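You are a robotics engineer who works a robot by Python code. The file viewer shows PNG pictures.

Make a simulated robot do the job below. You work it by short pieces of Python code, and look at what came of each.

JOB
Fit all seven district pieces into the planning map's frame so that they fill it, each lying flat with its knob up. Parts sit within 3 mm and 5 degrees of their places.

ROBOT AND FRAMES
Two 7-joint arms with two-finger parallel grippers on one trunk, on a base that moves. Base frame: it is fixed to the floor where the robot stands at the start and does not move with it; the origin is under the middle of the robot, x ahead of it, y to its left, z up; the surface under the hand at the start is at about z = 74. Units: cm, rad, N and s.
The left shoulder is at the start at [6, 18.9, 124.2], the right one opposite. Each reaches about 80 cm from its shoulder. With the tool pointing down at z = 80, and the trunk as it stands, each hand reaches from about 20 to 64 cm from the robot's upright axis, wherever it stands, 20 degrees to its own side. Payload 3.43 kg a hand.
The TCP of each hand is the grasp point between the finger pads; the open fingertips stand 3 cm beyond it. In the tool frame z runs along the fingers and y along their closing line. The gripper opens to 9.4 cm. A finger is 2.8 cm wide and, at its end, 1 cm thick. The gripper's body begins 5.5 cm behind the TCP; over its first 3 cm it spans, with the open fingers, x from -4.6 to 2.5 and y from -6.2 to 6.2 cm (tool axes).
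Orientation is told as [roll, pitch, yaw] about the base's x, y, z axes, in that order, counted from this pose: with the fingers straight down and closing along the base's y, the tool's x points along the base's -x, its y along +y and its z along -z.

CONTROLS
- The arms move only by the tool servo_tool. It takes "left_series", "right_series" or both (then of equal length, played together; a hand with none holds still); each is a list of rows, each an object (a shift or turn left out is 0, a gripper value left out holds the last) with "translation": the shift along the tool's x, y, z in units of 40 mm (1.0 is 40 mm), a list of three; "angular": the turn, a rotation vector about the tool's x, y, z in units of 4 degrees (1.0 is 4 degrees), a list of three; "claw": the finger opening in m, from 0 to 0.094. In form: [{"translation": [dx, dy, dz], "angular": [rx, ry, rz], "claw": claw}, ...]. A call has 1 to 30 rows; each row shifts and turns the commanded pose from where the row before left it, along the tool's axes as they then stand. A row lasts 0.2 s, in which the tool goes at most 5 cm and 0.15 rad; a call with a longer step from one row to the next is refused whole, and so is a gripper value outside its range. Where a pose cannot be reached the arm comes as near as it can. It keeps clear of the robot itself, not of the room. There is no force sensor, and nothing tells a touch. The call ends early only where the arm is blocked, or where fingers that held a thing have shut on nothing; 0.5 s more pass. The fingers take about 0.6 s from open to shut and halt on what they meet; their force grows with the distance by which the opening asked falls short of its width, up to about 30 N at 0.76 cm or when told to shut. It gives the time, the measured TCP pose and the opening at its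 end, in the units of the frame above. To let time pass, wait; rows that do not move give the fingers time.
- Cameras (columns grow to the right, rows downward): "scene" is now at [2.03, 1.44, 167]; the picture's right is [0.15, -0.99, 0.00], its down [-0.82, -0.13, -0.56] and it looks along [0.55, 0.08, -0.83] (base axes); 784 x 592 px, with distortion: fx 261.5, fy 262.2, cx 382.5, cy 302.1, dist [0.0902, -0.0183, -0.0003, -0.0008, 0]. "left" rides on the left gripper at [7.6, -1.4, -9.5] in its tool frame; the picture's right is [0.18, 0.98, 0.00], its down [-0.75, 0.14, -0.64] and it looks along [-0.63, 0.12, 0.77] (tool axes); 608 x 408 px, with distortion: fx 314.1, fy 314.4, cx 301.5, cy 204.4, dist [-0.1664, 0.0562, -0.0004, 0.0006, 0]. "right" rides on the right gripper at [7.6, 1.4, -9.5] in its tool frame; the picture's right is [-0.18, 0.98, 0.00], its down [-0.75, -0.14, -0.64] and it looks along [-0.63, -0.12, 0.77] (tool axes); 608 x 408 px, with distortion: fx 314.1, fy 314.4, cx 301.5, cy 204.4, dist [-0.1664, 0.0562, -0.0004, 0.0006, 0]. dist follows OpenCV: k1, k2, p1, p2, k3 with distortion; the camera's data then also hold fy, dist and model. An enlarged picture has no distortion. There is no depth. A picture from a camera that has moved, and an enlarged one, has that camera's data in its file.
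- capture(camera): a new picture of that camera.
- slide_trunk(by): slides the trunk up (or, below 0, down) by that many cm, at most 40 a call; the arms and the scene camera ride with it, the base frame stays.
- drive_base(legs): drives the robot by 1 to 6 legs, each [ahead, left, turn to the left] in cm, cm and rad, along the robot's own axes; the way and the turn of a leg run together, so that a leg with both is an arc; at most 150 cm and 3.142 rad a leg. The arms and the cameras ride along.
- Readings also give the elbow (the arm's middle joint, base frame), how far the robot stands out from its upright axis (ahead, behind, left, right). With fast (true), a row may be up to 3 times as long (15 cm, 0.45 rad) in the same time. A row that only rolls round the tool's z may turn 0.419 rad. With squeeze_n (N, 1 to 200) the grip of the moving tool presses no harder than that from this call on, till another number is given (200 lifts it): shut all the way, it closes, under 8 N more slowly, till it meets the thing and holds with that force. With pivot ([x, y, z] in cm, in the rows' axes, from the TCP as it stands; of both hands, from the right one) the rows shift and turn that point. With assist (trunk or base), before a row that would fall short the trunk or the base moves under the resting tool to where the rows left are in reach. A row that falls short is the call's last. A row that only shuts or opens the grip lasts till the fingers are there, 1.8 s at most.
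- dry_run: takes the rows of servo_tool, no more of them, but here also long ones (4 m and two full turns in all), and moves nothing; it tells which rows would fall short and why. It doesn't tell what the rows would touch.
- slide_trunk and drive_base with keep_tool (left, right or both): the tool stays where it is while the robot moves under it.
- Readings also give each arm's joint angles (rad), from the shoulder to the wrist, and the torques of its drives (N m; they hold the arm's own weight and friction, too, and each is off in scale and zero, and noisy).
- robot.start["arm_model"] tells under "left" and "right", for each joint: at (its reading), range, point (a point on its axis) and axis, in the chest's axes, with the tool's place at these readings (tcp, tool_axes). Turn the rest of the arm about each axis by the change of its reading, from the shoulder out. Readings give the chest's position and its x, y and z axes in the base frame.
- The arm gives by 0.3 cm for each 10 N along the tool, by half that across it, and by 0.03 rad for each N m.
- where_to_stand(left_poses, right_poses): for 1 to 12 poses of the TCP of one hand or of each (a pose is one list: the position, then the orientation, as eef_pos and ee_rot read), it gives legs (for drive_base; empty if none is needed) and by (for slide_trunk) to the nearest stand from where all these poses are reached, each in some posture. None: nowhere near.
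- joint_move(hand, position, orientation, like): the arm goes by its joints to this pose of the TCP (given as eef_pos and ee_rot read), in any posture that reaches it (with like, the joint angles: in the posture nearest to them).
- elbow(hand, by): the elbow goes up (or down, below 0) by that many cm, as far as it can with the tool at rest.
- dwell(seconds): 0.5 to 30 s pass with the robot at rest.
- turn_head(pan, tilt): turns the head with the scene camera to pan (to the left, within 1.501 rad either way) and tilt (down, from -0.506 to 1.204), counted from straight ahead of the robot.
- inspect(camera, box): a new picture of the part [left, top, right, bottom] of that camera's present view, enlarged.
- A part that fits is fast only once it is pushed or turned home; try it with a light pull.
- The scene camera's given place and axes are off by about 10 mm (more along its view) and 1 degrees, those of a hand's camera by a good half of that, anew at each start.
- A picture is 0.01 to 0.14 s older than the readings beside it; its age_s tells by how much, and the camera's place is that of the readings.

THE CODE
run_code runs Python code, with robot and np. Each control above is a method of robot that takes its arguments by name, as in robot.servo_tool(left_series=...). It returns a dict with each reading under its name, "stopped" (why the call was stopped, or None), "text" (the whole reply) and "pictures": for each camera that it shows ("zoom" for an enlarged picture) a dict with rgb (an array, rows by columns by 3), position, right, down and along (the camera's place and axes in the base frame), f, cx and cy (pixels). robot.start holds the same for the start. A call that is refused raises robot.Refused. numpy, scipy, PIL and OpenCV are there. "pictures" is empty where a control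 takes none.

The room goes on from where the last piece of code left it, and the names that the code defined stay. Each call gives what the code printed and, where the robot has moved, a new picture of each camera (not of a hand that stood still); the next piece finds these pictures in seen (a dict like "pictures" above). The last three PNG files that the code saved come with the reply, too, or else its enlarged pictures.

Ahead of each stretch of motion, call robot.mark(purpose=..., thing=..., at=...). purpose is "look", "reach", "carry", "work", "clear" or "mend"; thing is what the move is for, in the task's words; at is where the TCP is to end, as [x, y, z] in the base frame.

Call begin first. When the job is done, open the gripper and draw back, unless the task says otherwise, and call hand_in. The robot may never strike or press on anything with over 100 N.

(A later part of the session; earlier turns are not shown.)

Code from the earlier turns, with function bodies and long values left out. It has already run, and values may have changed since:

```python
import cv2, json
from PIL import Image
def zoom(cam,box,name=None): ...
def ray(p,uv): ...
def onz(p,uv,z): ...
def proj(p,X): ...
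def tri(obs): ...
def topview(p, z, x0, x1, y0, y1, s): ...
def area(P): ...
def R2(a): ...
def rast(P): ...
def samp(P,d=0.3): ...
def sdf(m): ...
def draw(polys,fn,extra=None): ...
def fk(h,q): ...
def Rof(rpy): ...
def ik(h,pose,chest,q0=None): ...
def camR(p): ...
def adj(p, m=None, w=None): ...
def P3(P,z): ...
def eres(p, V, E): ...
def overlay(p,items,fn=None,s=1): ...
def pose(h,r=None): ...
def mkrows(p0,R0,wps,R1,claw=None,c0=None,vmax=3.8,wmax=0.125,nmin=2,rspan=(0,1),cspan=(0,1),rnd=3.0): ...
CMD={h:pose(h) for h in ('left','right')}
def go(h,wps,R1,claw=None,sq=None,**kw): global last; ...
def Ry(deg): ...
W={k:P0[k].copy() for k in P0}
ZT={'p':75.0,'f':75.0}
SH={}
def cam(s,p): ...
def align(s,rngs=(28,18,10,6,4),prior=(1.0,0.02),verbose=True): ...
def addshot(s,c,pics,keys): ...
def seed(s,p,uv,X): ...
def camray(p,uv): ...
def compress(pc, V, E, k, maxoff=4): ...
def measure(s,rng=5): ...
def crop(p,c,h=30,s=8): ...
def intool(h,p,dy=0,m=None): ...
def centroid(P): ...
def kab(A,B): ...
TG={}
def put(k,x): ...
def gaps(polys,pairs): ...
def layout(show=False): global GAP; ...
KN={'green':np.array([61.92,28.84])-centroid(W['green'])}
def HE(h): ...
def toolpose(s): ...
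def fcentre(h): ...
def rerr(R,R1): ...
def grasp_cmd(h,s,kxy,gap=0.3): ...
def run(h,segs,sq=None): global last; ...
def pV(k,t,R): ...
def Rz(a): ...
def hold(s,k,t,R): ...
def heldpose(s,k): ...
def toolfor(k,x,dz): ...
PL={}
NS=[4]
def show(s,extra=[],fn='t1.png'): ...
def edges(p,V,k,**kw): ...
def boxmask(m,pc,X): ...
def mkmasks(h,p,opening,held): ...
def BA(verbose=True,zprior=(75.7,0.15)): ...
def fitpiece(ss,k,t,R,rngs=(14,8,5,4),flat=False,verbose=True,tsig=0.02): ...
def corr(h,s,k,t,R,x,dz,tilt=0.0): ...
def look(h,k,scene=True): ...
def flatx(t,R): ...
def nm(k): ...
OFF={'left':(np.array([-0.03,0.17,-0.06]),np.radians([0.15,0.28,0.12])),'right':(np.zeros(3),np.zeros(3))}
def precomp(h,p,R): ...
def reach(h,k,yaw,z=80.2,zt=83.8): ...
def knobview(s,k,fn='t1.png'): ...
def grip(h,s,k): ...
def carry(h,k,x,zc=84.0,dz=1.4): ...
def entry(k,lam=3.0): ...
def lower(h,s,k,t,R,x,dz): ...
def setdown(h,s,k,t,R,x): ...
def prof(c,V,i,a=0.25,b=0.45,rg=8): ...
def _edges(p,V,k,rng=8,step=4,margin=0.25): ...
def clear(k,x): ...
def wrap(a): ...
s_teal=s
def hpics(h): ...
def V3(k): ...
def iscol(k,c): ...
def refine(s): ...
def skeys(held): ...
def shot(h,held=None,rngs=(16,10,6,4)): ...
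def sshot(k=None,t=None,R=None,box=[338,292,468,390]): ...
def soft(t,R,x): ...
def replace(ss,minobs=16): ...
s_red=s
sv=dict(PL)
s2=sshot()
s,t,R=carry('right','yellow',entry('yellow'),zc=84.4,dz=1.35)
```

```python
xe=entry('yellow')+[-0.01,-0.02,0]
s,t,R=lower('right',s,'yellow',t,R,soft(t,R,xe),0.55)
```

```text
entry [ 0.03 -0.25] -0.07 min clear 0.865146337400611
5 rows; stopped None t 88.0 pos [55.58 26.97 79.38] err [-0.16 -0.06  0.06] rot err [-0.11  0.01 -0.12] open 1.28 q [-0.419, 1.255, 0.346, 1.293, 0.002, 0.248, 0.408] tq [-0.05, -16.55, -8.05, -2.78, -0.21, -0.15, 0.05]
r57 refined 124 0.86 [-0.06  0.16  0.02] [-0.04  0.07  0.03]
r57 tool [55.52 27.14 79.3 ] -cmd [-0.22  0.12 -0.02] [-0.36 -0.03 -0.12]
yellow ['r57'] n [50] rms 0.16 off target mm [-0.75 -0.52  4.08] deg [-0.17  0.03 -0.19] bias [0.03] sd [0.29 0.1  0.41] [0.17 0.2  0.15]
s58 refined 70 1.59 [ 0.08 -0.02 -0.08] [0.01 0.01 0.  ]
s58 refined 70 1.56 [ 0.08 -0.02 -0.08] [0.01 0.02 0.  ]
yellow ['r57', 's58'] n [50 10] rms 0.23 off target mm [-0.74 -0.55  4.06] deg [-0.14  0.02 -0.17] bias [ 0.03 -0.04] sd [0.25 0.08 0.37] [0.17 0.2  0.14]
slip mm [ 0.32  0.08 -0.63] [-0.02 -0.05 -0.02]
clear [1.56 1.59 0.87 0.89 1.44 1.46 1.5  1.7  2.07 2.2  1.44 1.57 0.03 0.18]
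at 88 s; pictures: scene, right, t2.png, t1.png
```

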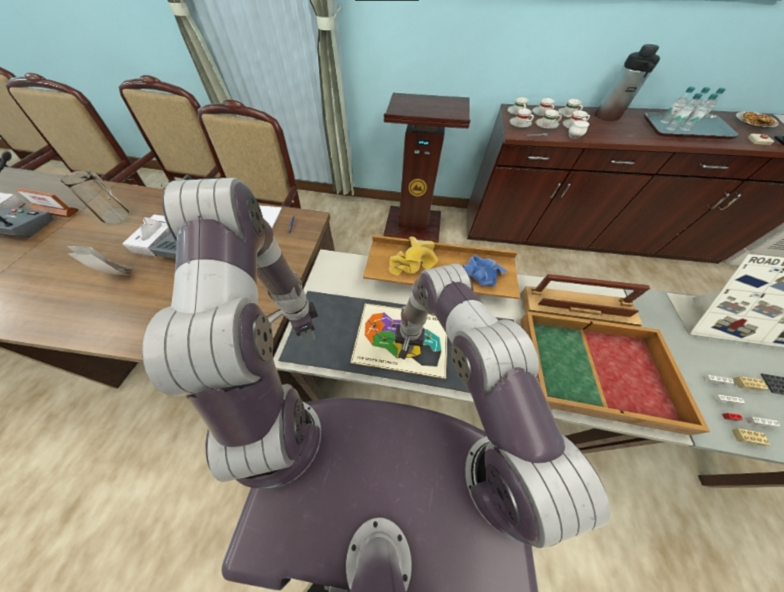

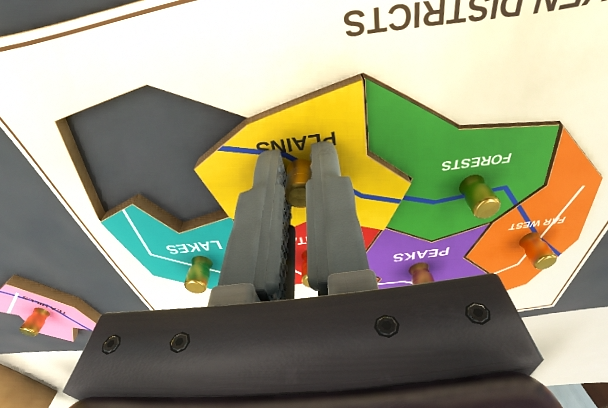

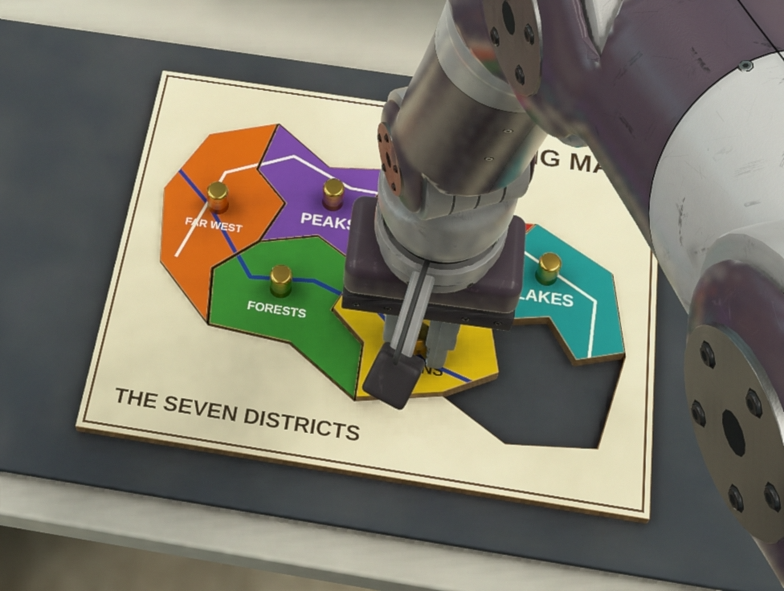

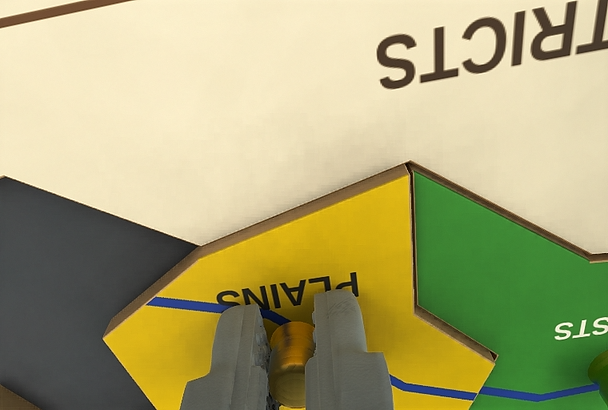

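```python
s=setdown('right',s,'yellow',t,R,TG['yellow']+[0.01,0.06,0]); s_yel=s
```

```text
4 rows; stopped None t 89.2 pos [55.64 27.23 78.92] err [-0.18  0.09  0.02] rot err [-0.29  0.06  0.17] open 3.33 q [-0.421, 1.274, 0.339, 1.274, 0.0, 0.257, 0.405] tq [-0.49, -16.55, -7.98, -3.07, -0.3, -0.2, 0.1]
r59 refined 124 0.81 [-0.13  0.08 -0.11] [ 0.02 -0.04 -0.05]
r59 tool [55.62 27.26 78.87] -cmd [-0.2   0.12 -0.03] [-0.41  0.03  0.24]
yellow ['r59'] n [60] rms 0.12 off target mm [-0.02  0.39  0.07] deg [-0.01 -0.13  0.01] bias [0.02] sd [0.28 0.1  0.4 ] [0.28 0.31 0.17]
s60 refined 70 1.64 [ 0.08 -0.03 -0.1 ] [0.01 0.01 0.01]
s60 refined 68 1.74 [ 0.08 -0.03 -0.1 ] [0.01 0.01 0.02]
yellow ['r59', 's60'] n [60 10] rms 0.28 off target mm [-0.07  0.42  0.12] deg [-0.09 -0.28 -0.03] bias [-0.02 -0.01] sd [0.25 0.08 0.37] [0.26 0.3  0.15]
green ['r59', 's60'] n [28 12] rms 1.23 off target mm [ 0.28 -0.26  0.  ] deg [-0.   -0.   -0.39] bias [0.41 0.36] sd [0.1  0.15 0.02] [0.01 0.01 0.17]
orange ['r59', 's60'] n [14 14] rms 1.37 off target mm [ 0.58  0.3  -0.  ] deg [-0.   -0.   -0.79] bias [-0.    0.45] sd [0.24 0.14 0.02] [0.01 0.01 0.17]
purple ['r59', 's60'] n [20 14] rms 0.25 off target mm [-0.15 -0.13  0.  ] deg [ 0.   -0.   -0.12] bias [0.01 0.09] sd [0.12 0.14 0.02] [0.01 0.01 0.18]
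teal ['r59', 's60'] n [22 12] rms 0.39 off target mm [ 0.68 -0.3  -0.  ] deg [0.   0.   0.14] bias [-0.06  0.01] sd [0.11 0.14 0.02] [0.01 0.01 0.25]
red ['r59', 's60'] n [6] rms 0.05 off target mm [ 0.09 -0.1  -0.  ] deg [-0.    0.    0.24] bias [-0.  0.] sd [1.48 9.98 0.02] [0.01 0.01 3.58]
yellow ['r59', 's60'] n [60 10] rms 0.3 off target mm [0.02 0.38 0.  ] deg [ 0.   -0.    0.01] bias [0.04 0.  ] sd [0.07 0.07 0.02] [0.01 0.01 0.11]
at 89 s; pictures: scene, right, t2.png, t1.png
```

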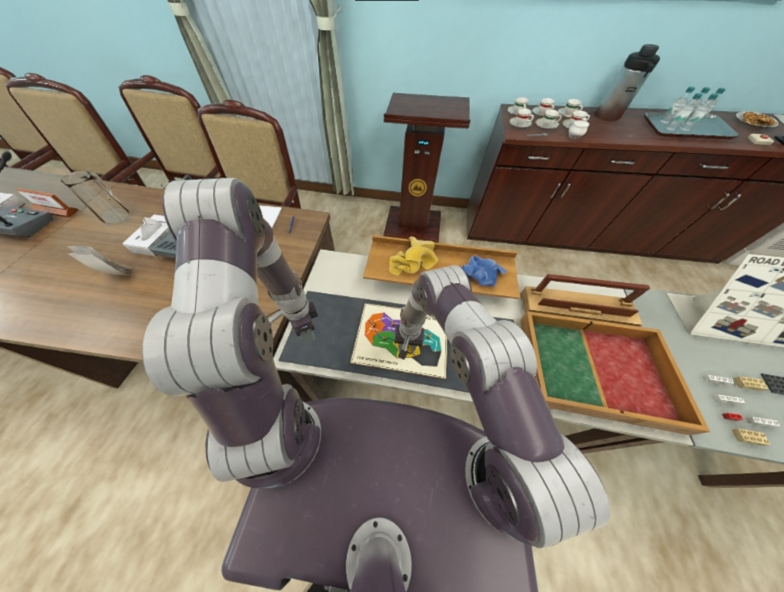

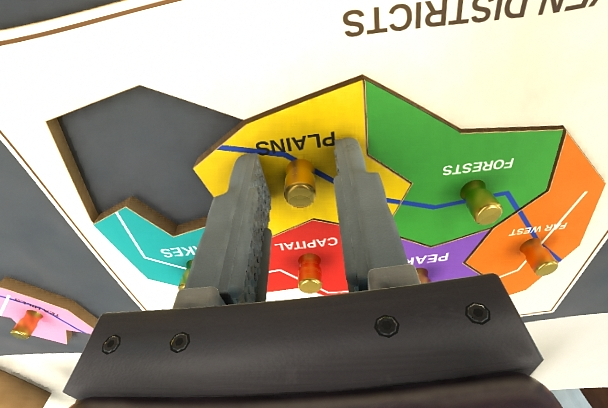

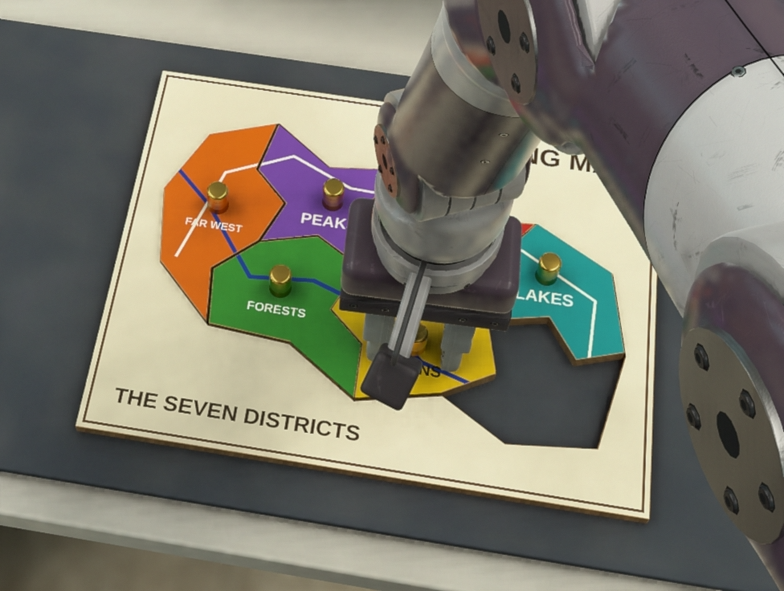

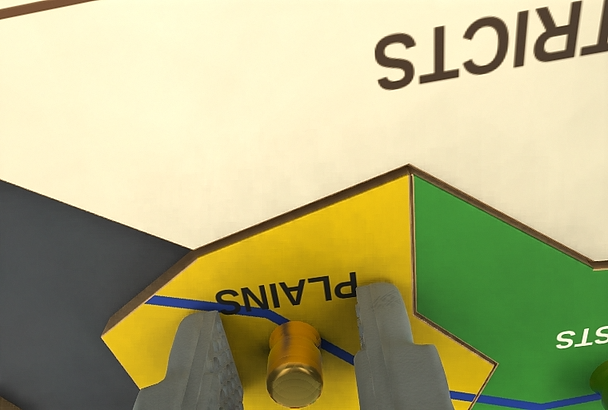

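```python
PL['orange']=np.array([0.05,0.05,np.radians(-0.45)]); PL['green']=np.array([0.0,-0.02,np.radians(-0.2)]); PL['red']=np.array([0.03,-0.012,np.radians(0.1)])
OFF['right']=(np.array([-0.13,0.03,-0.01]),np.radians([-0.15,0.05,0.1]))
s=reach('right','pink',0); BA(2); layout(); c=knobview(s,'pink'); show(s,fn='t2.png')
s2=sshot(); replace([s2,s_red,s_yel,s_teal]); Image.fromarray(SH[s2]['pics'][0]['rgb']).save('t3.png')
```

```text
15 rows; stopped None t 93.2 pos [66.09  1.64 80.2 ] err [-0.09  0.03 -0.01] rot err [ 0.31 -0.07 -0.01] open 3.33 q [0.18, 1.442, 0.182, 0.963, 0.012, 0.552, -0.19] tq [-0.33, -18.11, -9.06, -3.91, -0.26, -0.18, 0.06]
r61 refined 52 0.29 [-0.07  0.02  0.12] [-0.09 -0.02  0.07]
r61 tool [66.01  1.77 80.19] -cmd [-0.16  0.16 -0.02] [-0.02 -0.12 -0.02]
zp 75.71+-0.14 zf 75.50 xy sd [0.04 0.04] frame [73.5  46.25 73.04 12.23 47.04 12.6  47.5  46.62] [34.03 26.   34.02 26.  ]
scene [0.09 0.88 0.67] [ 0.61  0.29 -0.3 ] sd [0.14 0.15 0.17] [0.09 0.11 0.11]
left [ 0.52  0.59 -0.04] [-0.08  0.27  0.17] sd [0.03 0.09 0.11] [0.05 0.05 0.05]
right [ 0.11 -0.51 -0.18] [ 0.04  0.05 -0.02] sd [0.04 0.1  0.11] [0.06 0.06 0.06]
r59 32 rms 0.16 [-0.09  0.09 -0.12] [ 0.02 -0.02 -0.11]
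r61 48 rms 0.17 [-0.05  0.    0.12] [-0.07 -0.01  0.08]
gaps piece-piece, piece-frame (mm) [1.64 1.35] rms 0.16782239066533822 max 0.5176498795396998
s62 refined 128 1.56 [ 0.05 -0.02 -0.06] [0.01 0.01 0.01]
s62 refined 126 1.38 [ 0.04 -0.01 -0.06] [0.01 0.   0.01]
green ['s62', 'r50', 'r59', 'l37'] n [18 36 28] rms 1.19 off target mm [ 0.25 -0.08  0.01] deg [ 0.   -0.   -0.29] bias [0.41 0.17 0.31 0.  ] sd [0.08 0.09 0.02] [0.01 0.01 0.11]
orange ['s62', 'r50', 'r59', 'l37'] n [14 16 14] rms 0.79 off target mm [ 0.83 -0.03  0.  ] deg [-0.    0.   -0.92] bias [ 0.01 -0.07 -0.03  0.  ] sd [0.19 0.13 0.02] [0.01 0.01 0.15]
purple ['s62', 'r50', 'r59', 'l37'] n [20 20 20  8] rms 0.47 off target mm [-0.15 -0.11  0.  ] deg [ 0.    0.   -0.16] bias [ 0.1   0.03 -0.04 -0.01] sd [0.07 0.08 0.02] [0.01 0.01 0.1 ]
teal ['s62', 'r50', 'r59', 'l37'] n [14  8 22 52] rms 0.32 off target mm [ 0.68 -0.24 -0.  ] deg [0.   0.   0.02] bias [ 0.03 -0.02 -0.03 -0.06] sd [0.05 0.07 0.02] [0.01 0.01 0.11]
red ['s62', 'r50', 'r59', 'l37'] n [20 62  6] rms 0.92 off target mm [ 0.21 -0.12  0.  ] deg [ 0.   -0.    0.16] bias [ 0.5   0.09 -0.01  0.  ] sd [0.08 0.06 0.02] [0.01 0.01 0.09]
yellow ['s62', 'r50', 'r59', 'l37'] n [18  0 60] rms 0.35 off target mm [0.08 0.46 0.  ] deg [ 0.   -0.   -0.02] bias [0.03 0.   0.04 0.  ] sd [0.07 0.06 0.02] [0.01 0.01 0.11]
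at 93 s; pictures: scene, right, t1.png, t2.png, t3.png
```

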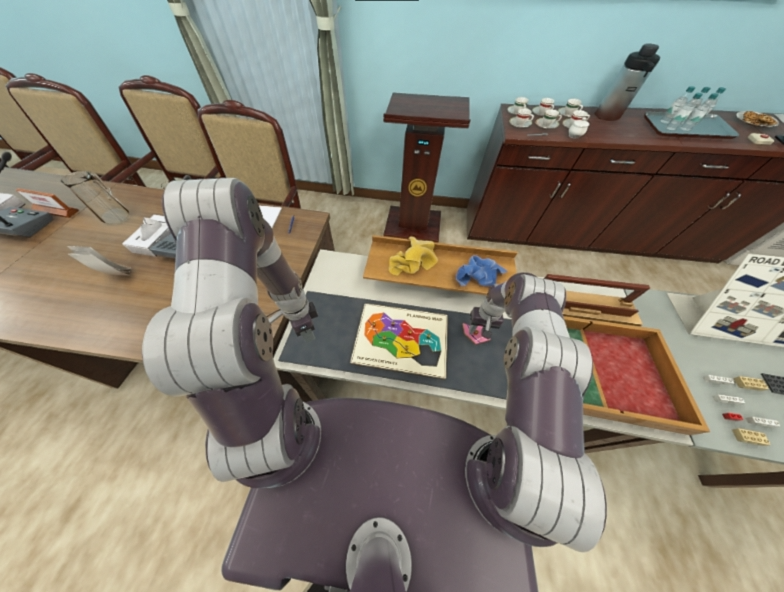

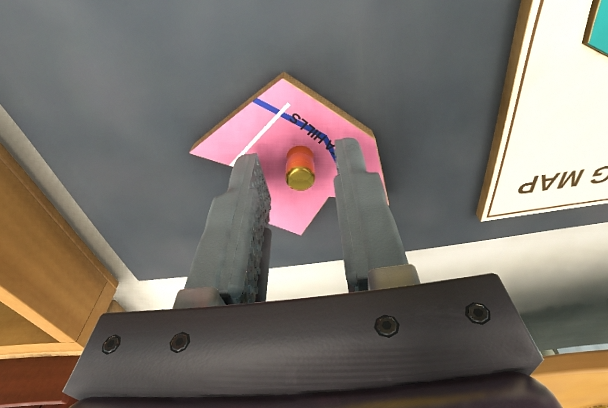

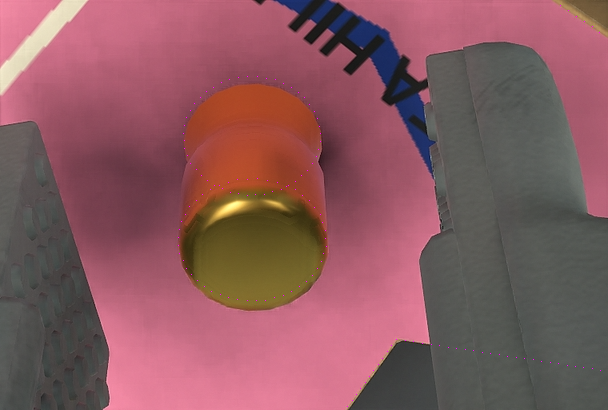

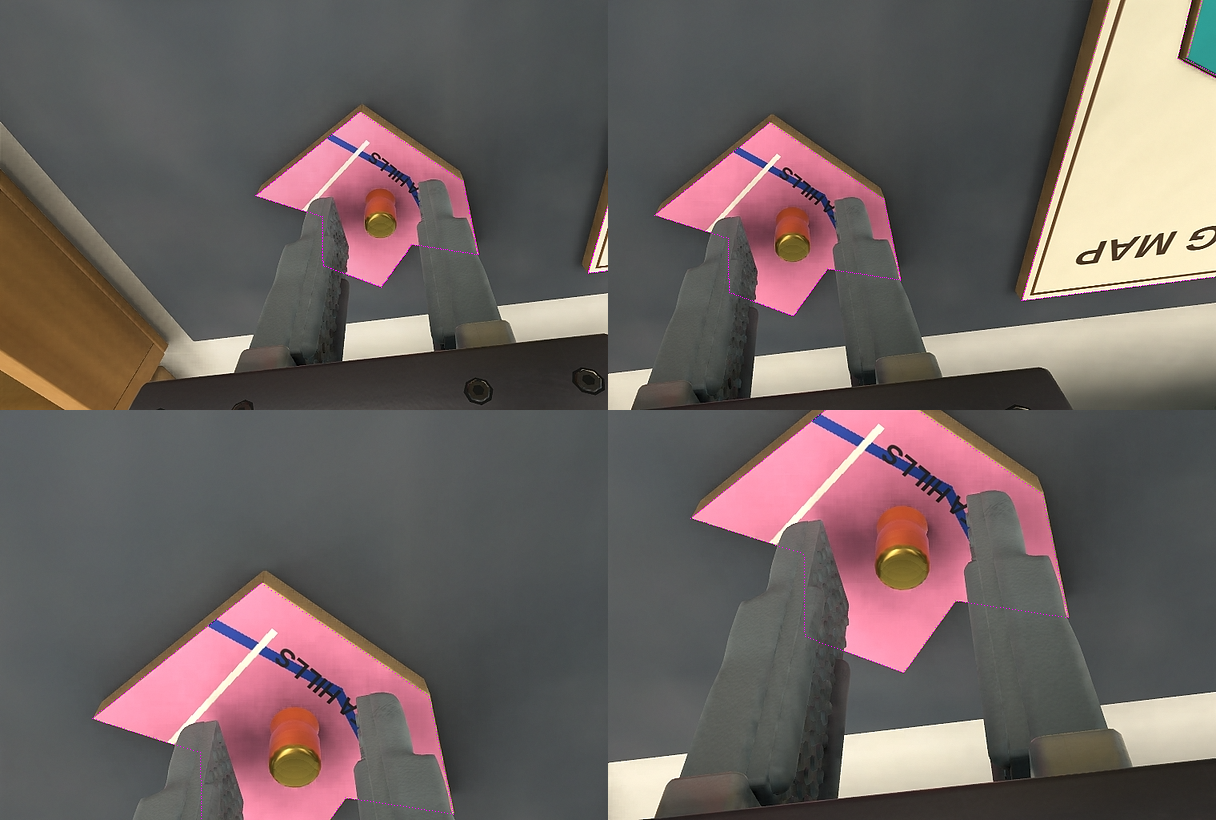

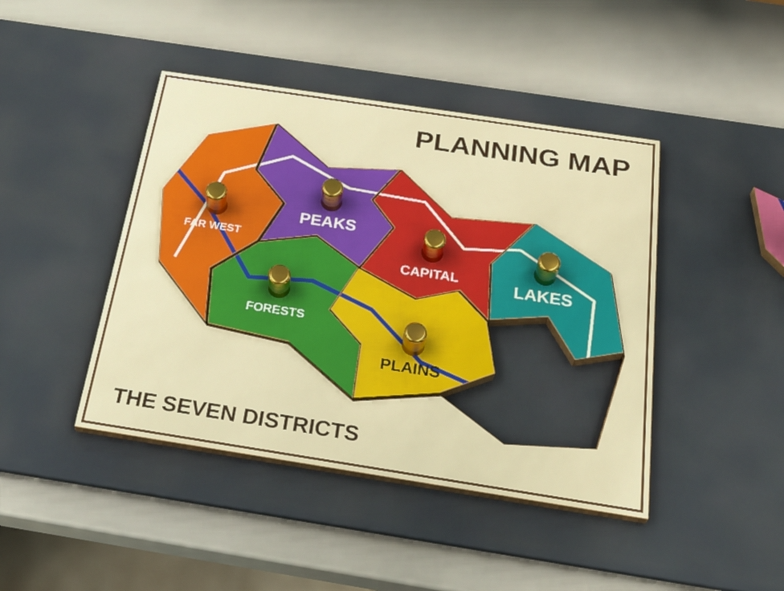

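```python
PL['orange']=np.array([0.05,0.05,np.radians(-0.45)]); PL['green']=np.array([0.0,-0.02,np.radians(-0.2)])
kk=onz(c,(253,247),ZT['p']+1.8)[0][:2]-centroid(W['pink']); print(KN['pink'],kk); KN['pink']=(kk+KN['pink'])/2
grip('right',s,'pink')
OFF['right']=(np.array([-0.17,0.11,0.02]),np.radians([-0.3,-0.05,-0.15]))
s,t,R=carry('right','pink',entry('pink'),zc=84.6,dz=1.35)
print('clear',clear('pink',flatx(t,R)).ravel()*10)
show(s,[pV('pink',t,R)]); Image.fromarray(SH['s%d'%NS[0]]['pics'][0]['rgb']).save('t2.png')
```

```text
[-0.66  0.23] [-0.56  0.23]
3 rows; stopped None t 95.0 pos [66.03  1.89 79.17] err [-0.19  0.33  0.14] rot err [-0.12  0.06 -0.01] open 1.27 q [0.176, 1.492, 0.166, 0.916, -0.003, 0.567, -0.175] tq [-0.33, -17.56, -8.87, -4.32, -0.24, -0.06, 0.12]
r63 refined 2 0.19 [0.   0.01 0.01] [ 0.   -0.01  0.01]
r63 tool [66.18  1.71 79.08] -cmd [-0.04  0.15  0.05] [-0.27 -0.06 -0.01]
pink ['r63'] n [42] rms 0.2 off target mm [ 125.47 -179.01   -0.13] deg [ -0.2    0.05 -50.04] bias [0.] sd [0.34 0.12 0.59] [0.32 0.35 0.21]
pink ['r63'] n [42] rms 0.23 off target mm [ 125.38 -179.02   -0.  ] deg [ -0.     0.   -49.93] bias [-0.04] sd [0.09 0.09 0.02] [0.01 0.01 0.13]
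moved by grip mm [-0.34 -0.33 -0.  ] [-0.    0.    0.13]
in tool [-0.49 -0.33  3.37] [ 0.27 -0.05  0.24]
entry [0.18 0.03] 0.05 min clear 0.9521890949317713
13 rows; stopped None t 98.1 pos [53.47 18.98 80.58] err [-0.27 -0.03  0.17] rot err [-0.08  0.04  0.17] open 1.27 q [-0.239, 1.105, 0.489, 1.438, 0.014, 0.106, -0.653] tq [-0.18, -14.93, -6.96, -1.72, -0.28, -0.19, 0.07]
r64 refined 72 0.51 [ 0.16 -0.04  0.04] [-0.08 -0.13 -0.07]
r64 tool [53.46 19.12 80.41] -cmd [-0.28  0.11  0.  ] [-0.14 -0.03  0.12]
pink ['r64'] n [42] rms 0.3 off target mm [-0.89  0.21 13.09] deg [0.11 0.03 0.37] bias [-0.] sd [0.26 0.23 0.57] [0.19 0.21 0.17]
s65 refined 98 1.72 [ 0.13  0.01 -0.11] [0.   0.03 0.  ]
s65 refined 98 1.59 [ 0.13  0.01 -0.11] [-0.01  0.03  0.02]
pink ['r64', 's65'] n [42 10] rms 0.32 off target mm [-0.93  0.16 13.27] deg [0.11 0.06 0.33] bias [-0.02 -0.04] sd [0.16 0.12 0.33] [0.19 0.2  0.15]
slip mm [-0.01 -0.    0.07] [ 0.01  0.06 -0.  ]
clear [ 2.01  2.17  2.18  2.35  2.32  2.52  0.72  0.92  2.04  2.27  1.06  0.71  0.17 -0.14  0.05 -0.21]
at 98 s; pictures: scene, right, t1.png, t2.png
```

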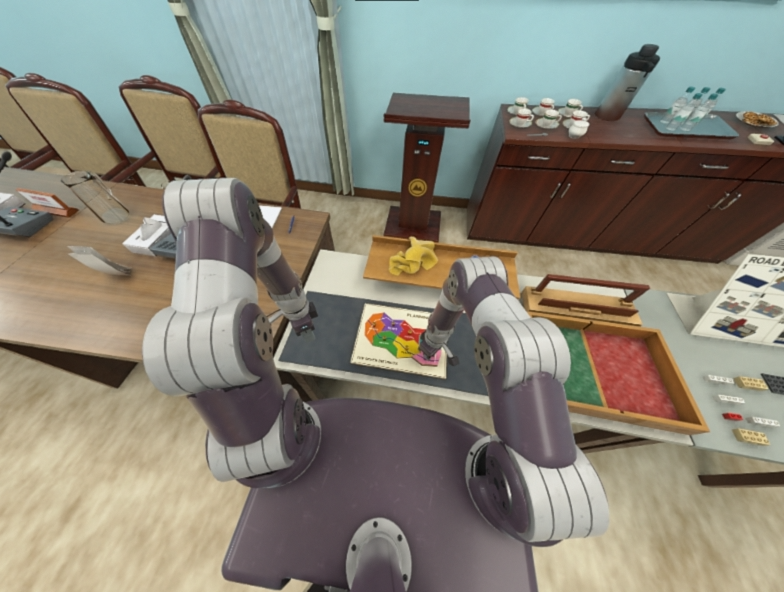

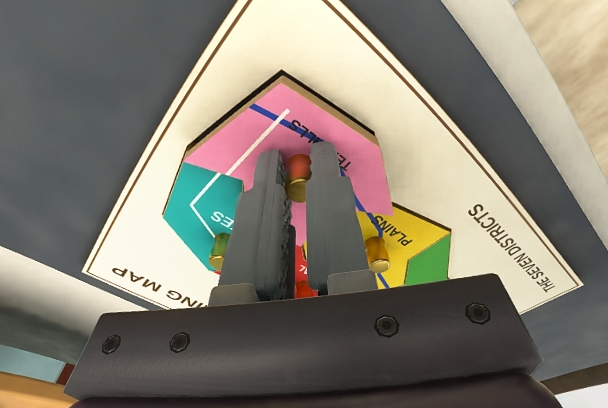

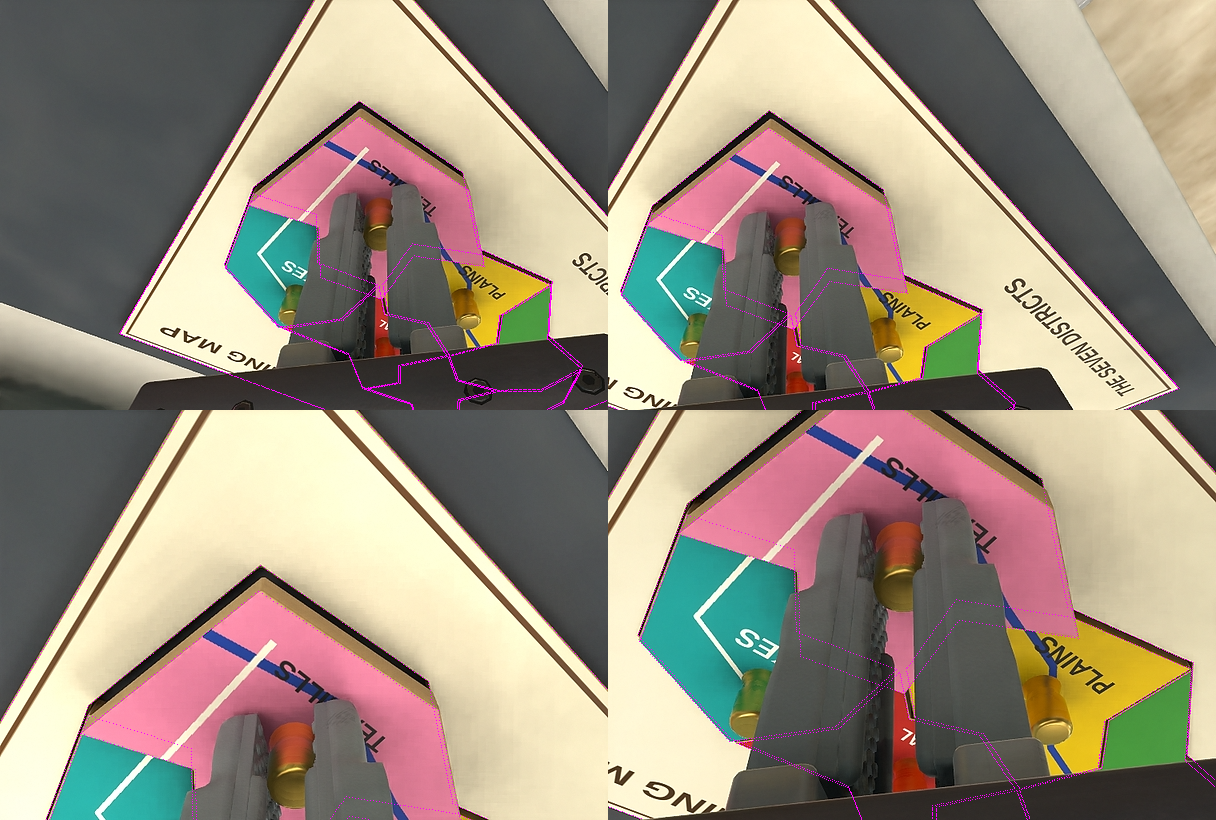

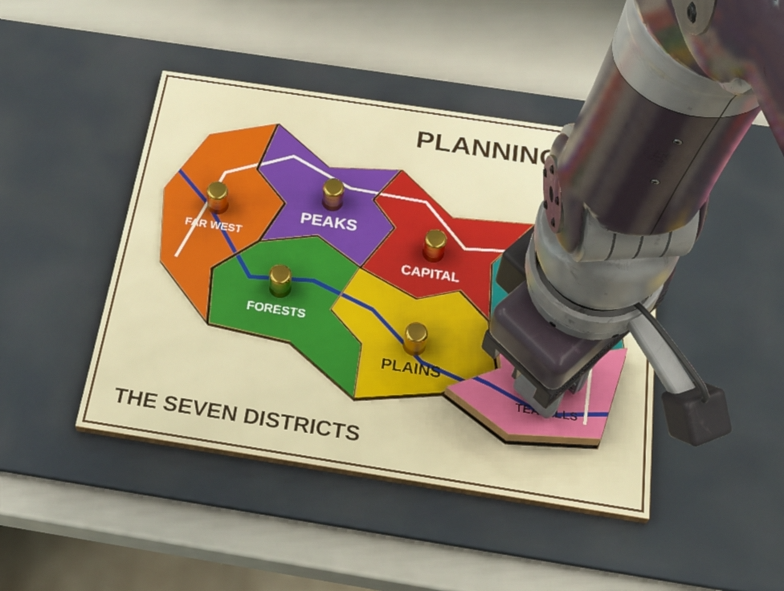

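```python
xe=entry('pink')+[0.01,0,0]
s,t,R=lower('right',s,'pink',t,R,soft(t,R,xe),0.5)
```

```text
entry [0.18 0.03] 0.05 min clear 0.9521890949317713
5 rows; stopped None t 99.5 pos [53.65 19.03 79.86] err [-0.18  0.03  0.28] rot err [-0.04  0.    0.3 ] open 1.27 q [-0.239, 1.133, 0.485, 1.414, 0.012, 0.108, -0.653] tq [-0.32, -14.98, -7.25, -2.1, -0.28, -0.21, 0.11]
r66 refined 72 0.38 [ 0.09 -0.04 -0.05] [-0.12 -0.06  0.  ]
r66 tool [53.62 19.09 79.68] -cmd [-0.2   0.09  0.1 ] [-0.15 -0.04  0.25]
pink ['r66'] n [42] rms 0.24 off target mm [ 0.75 -0.08  5.82] deg [0.07 0.02 0.24] bias [-0.] sd [0.26 0.23 0.57] [0.19 0.21 0.17]
s67 refined 100 1.76 [ 0.15  0.   -0.13] [0.   0.03 0.01]
s67 refined 100 1.69 [ 0.15  0.01 -0.12] [-0.    0.04  0.01]
pink ['r66', 's67'] n [42 10] rms 0.27 off target mm [ 0.69 -0.18  6.04] deg [0.07 0.04 0.23] bias [-0.03 -0.  ] sd [0.16 0.12 0.33] [0.19 0.2  0.15]
slip mm [ 0.03 -0.03  0.01] [0.03 0.08 0.02]
clear [0.66 0.77 0.99 1.1  0.83 0.96 1.47 1.62 0.74 0.91 1.04 0.8  1.7  1.48 1.59 1.41]
at 99 s; pictures: scene, right, t2.png, t1.png
```

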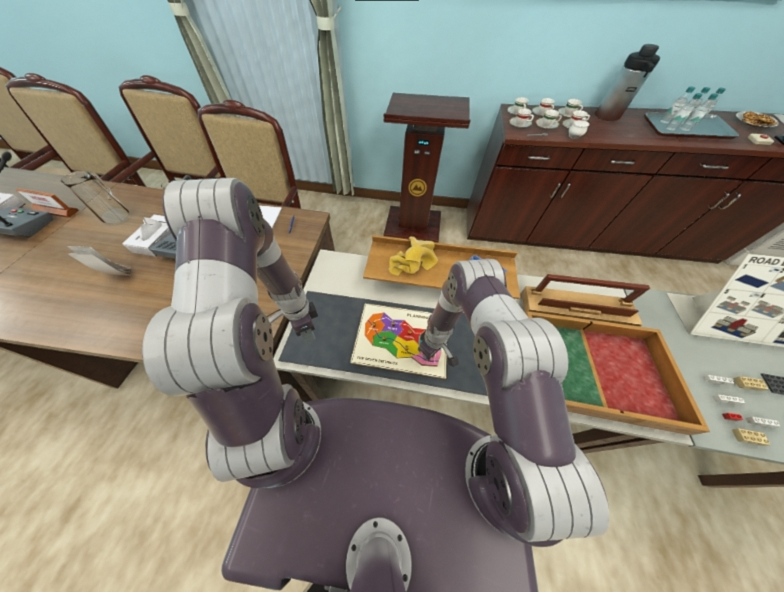

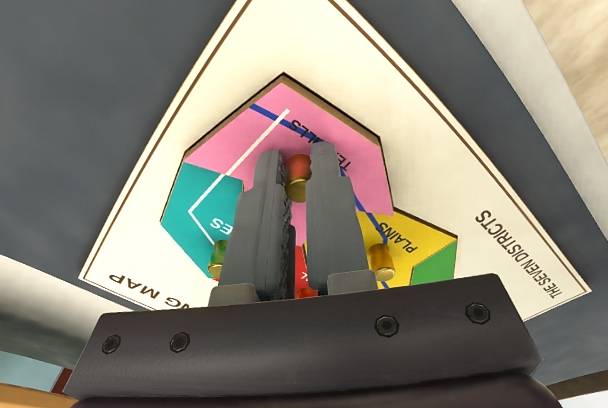

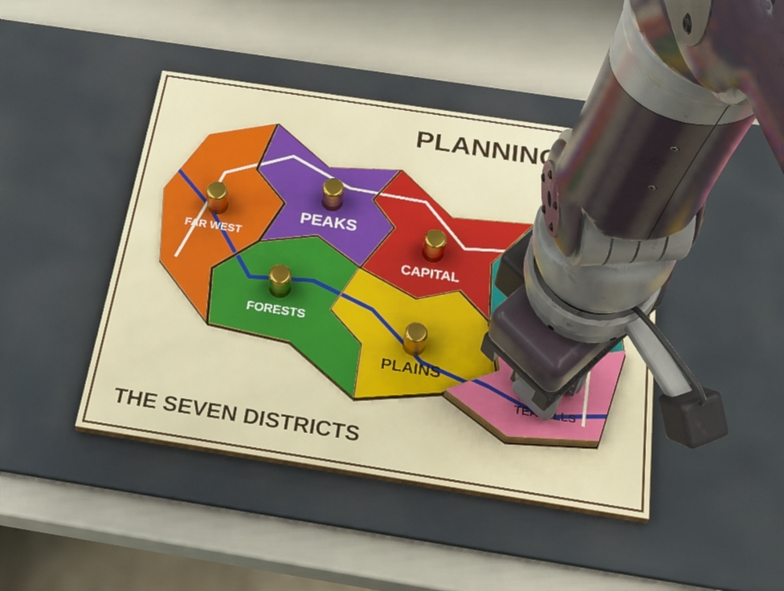

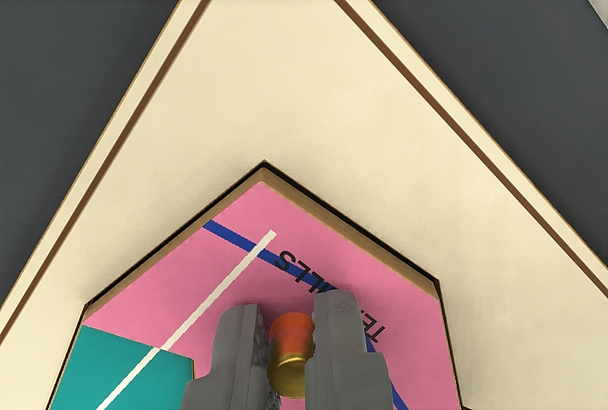

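```python
s=setdown('right',s,'pink',t,R,TG['pink']+[0.03,-0.005,0]); s_pink=s
```

```text
4 rows; stopped None t 100.5 pos [53.66 19.04 78.99] err [-0.13  0.03  0.03] rot err [ 0.01 -0.03  0.07] open 3.35 q [-0.241, 1.157, 0.483, 1.395, 0.0, 0.103, -0.63] tq [-0.26, -14.88, -7.39, -2.17, -0.25, -0.09, 0.08]
r68 refined 98 0.37 [ 0.05 -0.02 -0.01] [-0.02 -0.04 -0.06]
r68 tool [53.58 19.13 78.95] -cmd [-0.21  0.11 -0.01] [-0.19 -0.2   0.05]
pink ['r68'] n [36] rms 0.07 off target mm [ 0.52 -0.04 -0.44] deg [ 0.04  0.   -0.27] bias [-0.] sd [0.37 0.24 0.73] [0.33 0.41 0.25]
s69 refined 100 1.77 [ 0.14  0.   -0.14] [-0.    0.03  0.01]
s69 refined 100 1.66 [ 0.15  0.   -0.13] [-0.01  0.03  0.03]
pink ['r68', 's69'] n [36 10] rms 0.42 off target mm [ 0.55 -0.03 -0.29] deg [-0.07  0.17 -0.47] bias [0.03 0.06] sd [0.23 0.14 0.46] [0.3  0.34 0.2 ]
green ['r68', 's69'] n [10 16] rms 0.68 off target mm [ 0.33 -0.26  0.  ] deg [-0.    0.   -0.25] bias [0.1  0.28] sd [0.14 0.13 0.02] [0.01 0.01 0.18]
orange ['r68', 's69'] n [ 0 10] rms 0.7 off target mm [ 1.24 -0.3   0.  ] deg [-0.   -0.   -1.01] bias [0.   0.02] sd [0.28 0.2  0.02] [0.01 0.01 0.18]
purple ['r68', 's69'] n [ 0 20] rms 0.32 off target mm [-0.13 -0.07  0.  ] deg [-0.   -0.   -0.04] bias [0.   0.08] sd [0.12 0.12 0.02] [0.01 0.01 0.16]
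teal ['r68', 's69'] n [24  2] rms 0.36 off target mm [ 0.68 -0.09 -0.  ] deg [0.  0.  0.1] bias [0.04 0.04] sd [0.19 0.15 0.02] [0.01 0.01 0.38]
red ['r68', 's69'] n [18 20] rms 1.07 off target mm [-0.01 -0.04 -0.  ] deg [ 0.   -0.    0.46] bias [-0.01  0.39] sd [0.14 0.13 0.02] [0.01 0.01 0.16]
yellow ['r68', 's69'] n [24 14] rms 0.28 off target mm [0.08 0.47 0.  ] deg [ 0.   -0.    0.06] bias [0.08 0.03] sd [0.1  0.12 0.02] [0.01 0.01 0.19]
pink ['r68', 's69'] n [36 10] rms 0.45 off target mm [ 0.41 -0.14 -0.  ] deg [-0.    0.   -0.46] bias [-0.05  0.05] sd [0.08 0.1  0.02] [0.01 0.01 0.15]
at 101 s; pictures: scene, right, t2.png, t1.png
```

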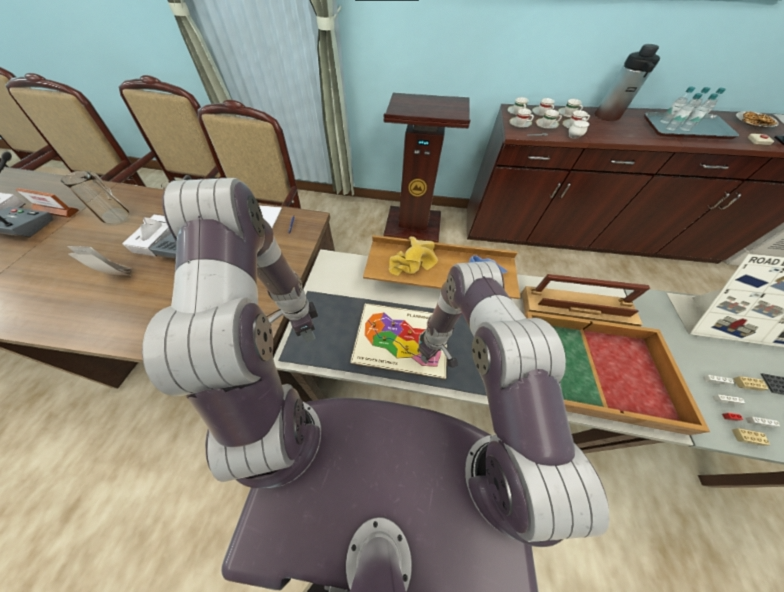

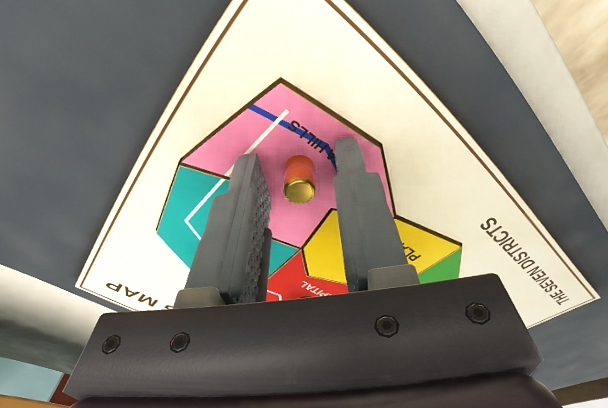

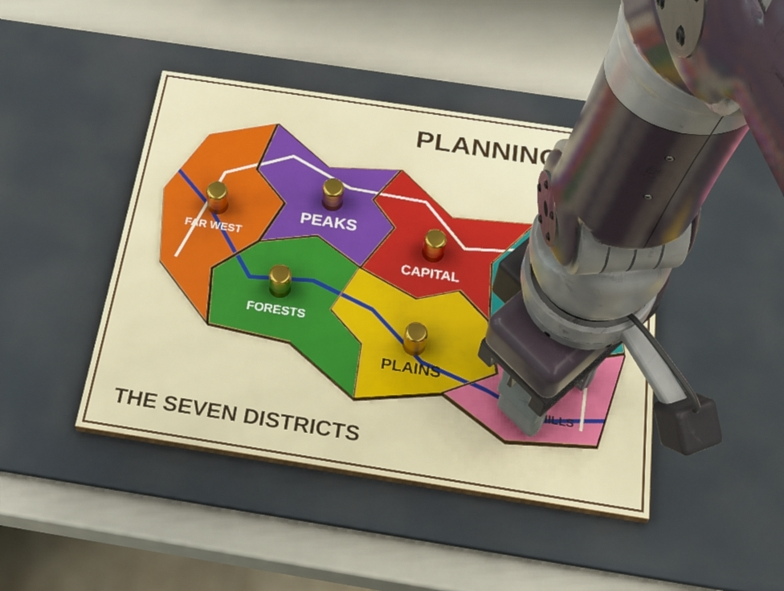

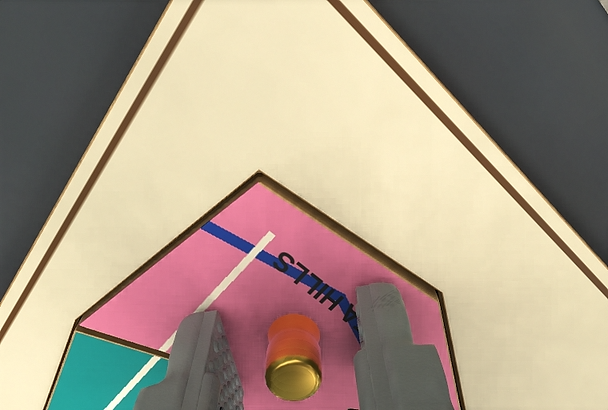

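```python
robot.mark(purpose='clear',thing=nm('pink'),at=[49,9,104])
p0,R0=CMD['right']
run('right',[('m',[np.r_[p0[:2],86],[49,9,104]],R0,dict(rnd=3,vmax=4.0,claw=0.094,cspan=(0.3,1)))])
PL['orange']=np.array([0.05,0.05,np.radians(-0.45)])
s=shot('right',rngs=(8,6,4)); s2=sshot()
for q in PL:
    x=TG[q]+PL[q]; fitpiece([s,s2],q,np.r_[x[:2],ZT['p']],Rz(x[2]),rngs=(5,4),tsig=0.03)
Image.fromarray(SH[s2]['pics'][0]['rgb']).save('t1.png')
uv=proj(cam(s,robot.capture(camera='right')['pictures']['right']),V3('H')); b=np.r_[uv.min(0)-10,uv.max(0)+10]
Image.fromarray(cv2.resize(zoom('right',b)['rgb'],None,fx=1.7,fy=1.7,interpolation=cv2.INTER_CUBIC)).save('t2.png')
Image.fromarray(cv2.resize(zoom('left',[232,185,333,255])['rgb'],None,fx=1.5,fy=1.5,interpolation=cv2.INTER_CUBIC)).save('t3.png')
```

```text
10 rows; stopped None t 103.0 pos [ 49.13   9.02 104.11] err [0.13 0.02 0.11] rot err [ 0.05 -0.07  0.19] open 9.36 q [0.047, 0.305, 0.442, 2.037, 0.005, 0.351, -0.925] tq [0.15, -10.46, -7.71, -2.95, -0.35, 0.01, 0.03]
r70 refined 424 0.72 [0.08 0.06 0.02] [-0.02 -0.07  0.08]
r70 tool [ 48.94   8.99 103.94] -cmd [-0.06 -0.01 -0.06] [-0.05 -0.21  0.34]
s71 refined 138 1.56 [ 0.12 -0.04 -0.13] [0.02 0.02 0.02]
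s71 refined 134 1.49 [ 0.13 -0.03 -0.12] [0.01 0.03 0.03]
green ['r70', 's71'] n [42 16] rms 0.46 off target mm [ 0.31 -0.28  0.2 ] deg [ 0.31 -0.75  0.17] bias [0.1  0.15] sd [0.28 0.16 0.51] [0.49 0.48 0.23]
orange ['r70', 's71'] n [36 12] rms 0.69 off target mm [ 1.05 -0.29 -0.13] deg [-0.88  0.55 -0.97] bias [0.06 0.01] sd [0.34 0.22 0.44] [0.61 0.4  0.19]
purple ['r70', 's71'] n [56 20] rms 0.49 off target mm [-0.52 -0.07  0.81] deg [ 0.43 -0.1   0.03] bias [0.18 0.06] sd [0.24 0.12 0.39] [0.41 0.39 0.18]
teal ['r70', 's71'] n [56 14] rms 0.49 off target mm [ 0.56 -0.03  0.32] deg [0.31 0.29 0.28] bias [0.14 0.05] sd [0.25 0.12 0.45] [0.54 0.5  0.26]
red ['r70', 's71'] n [62 20] rms 0.96 off target mm [-0.42 -0.16  0.67] deg [ 1.11 -0.72  0.81] bias [0.22 0.3 ] sd [0.27 0.15 0.46] [0.47 0.48 0.2 ]
yellow ['r70', 's71'] n [70 18] rms 0.58 off target mm [-0.3  0.4  0.3] deg [ 0.25 -0.65 -0.04] bias [-0.08  0.08] sd [0.2  0.12 0.36] [0.45 0.52 0.23]
pink ['r70', 's71'] n [64 16] rms 0.49 off target mm [ 0.45 -0.04 -0.31] deg [-0.21  0.67 -0.17] bias [-0.03  0.1 ] sd [0.2  0.14 0.45] [0.61 0.48 0.28]
at 103 s; pictures: scene, right, t1.png, t2.png, t3.png
```

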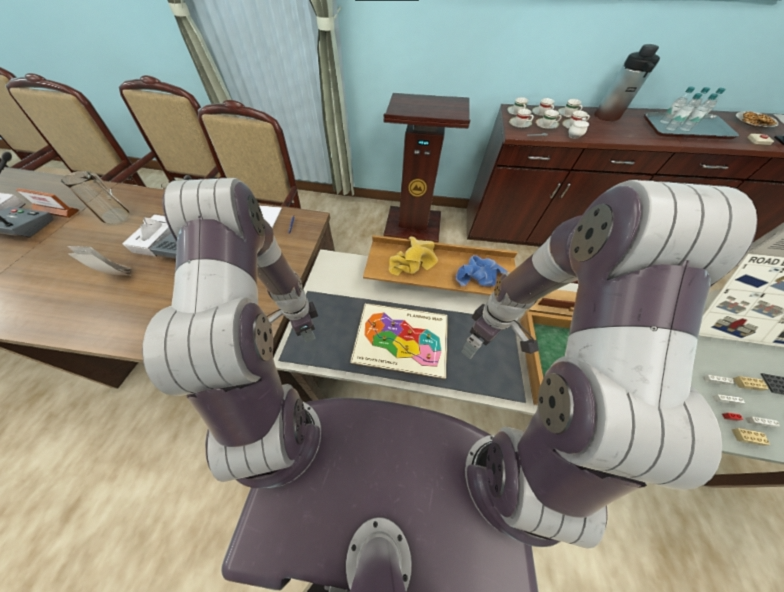

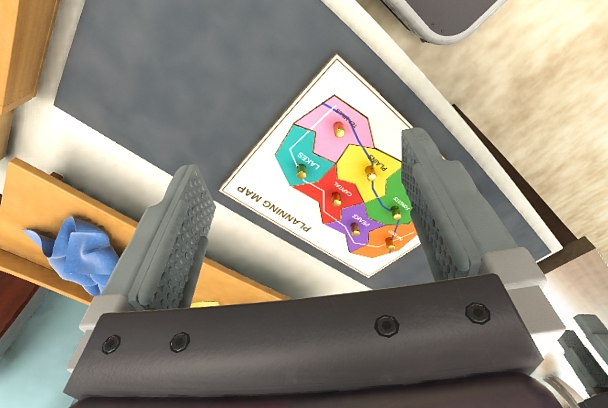

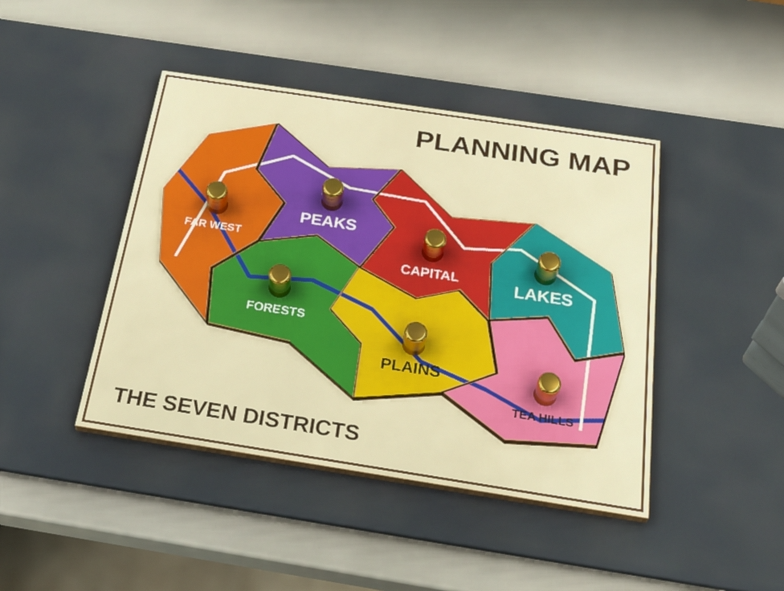

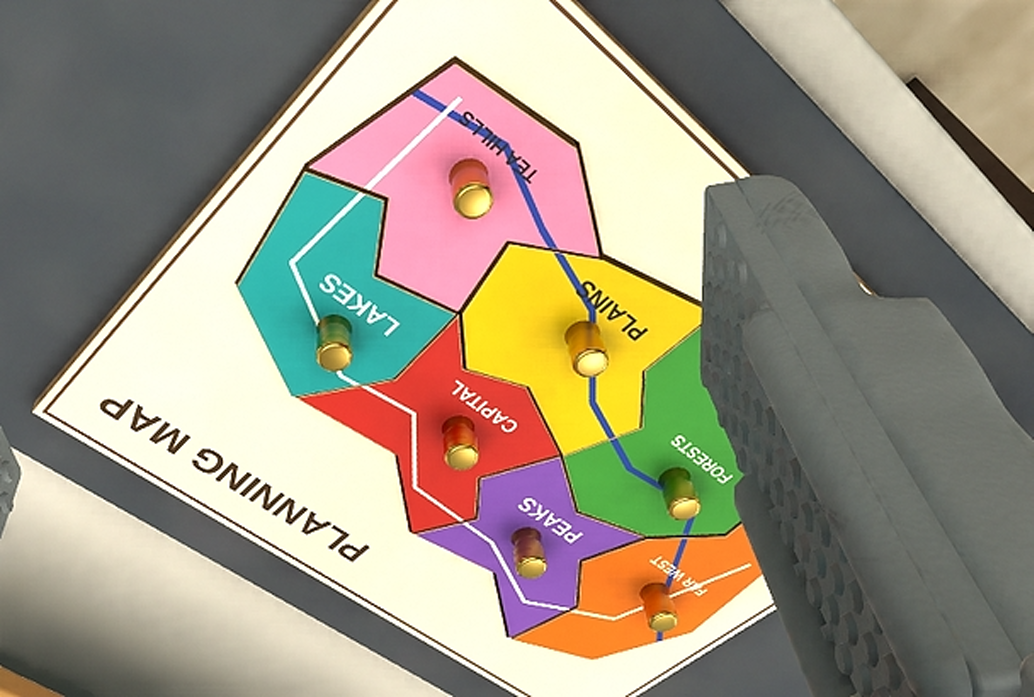

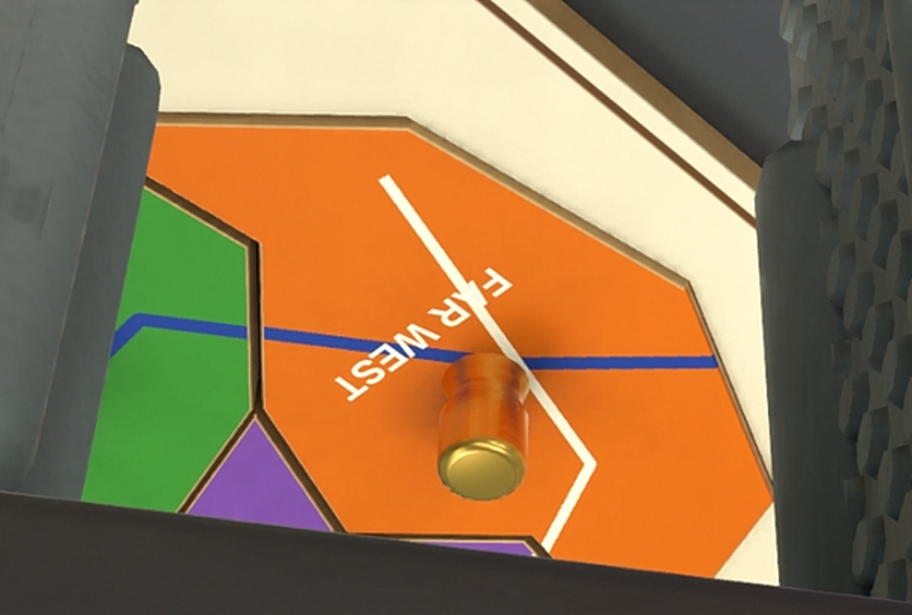

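Request:
hand_in()

```text
Handed in.
```

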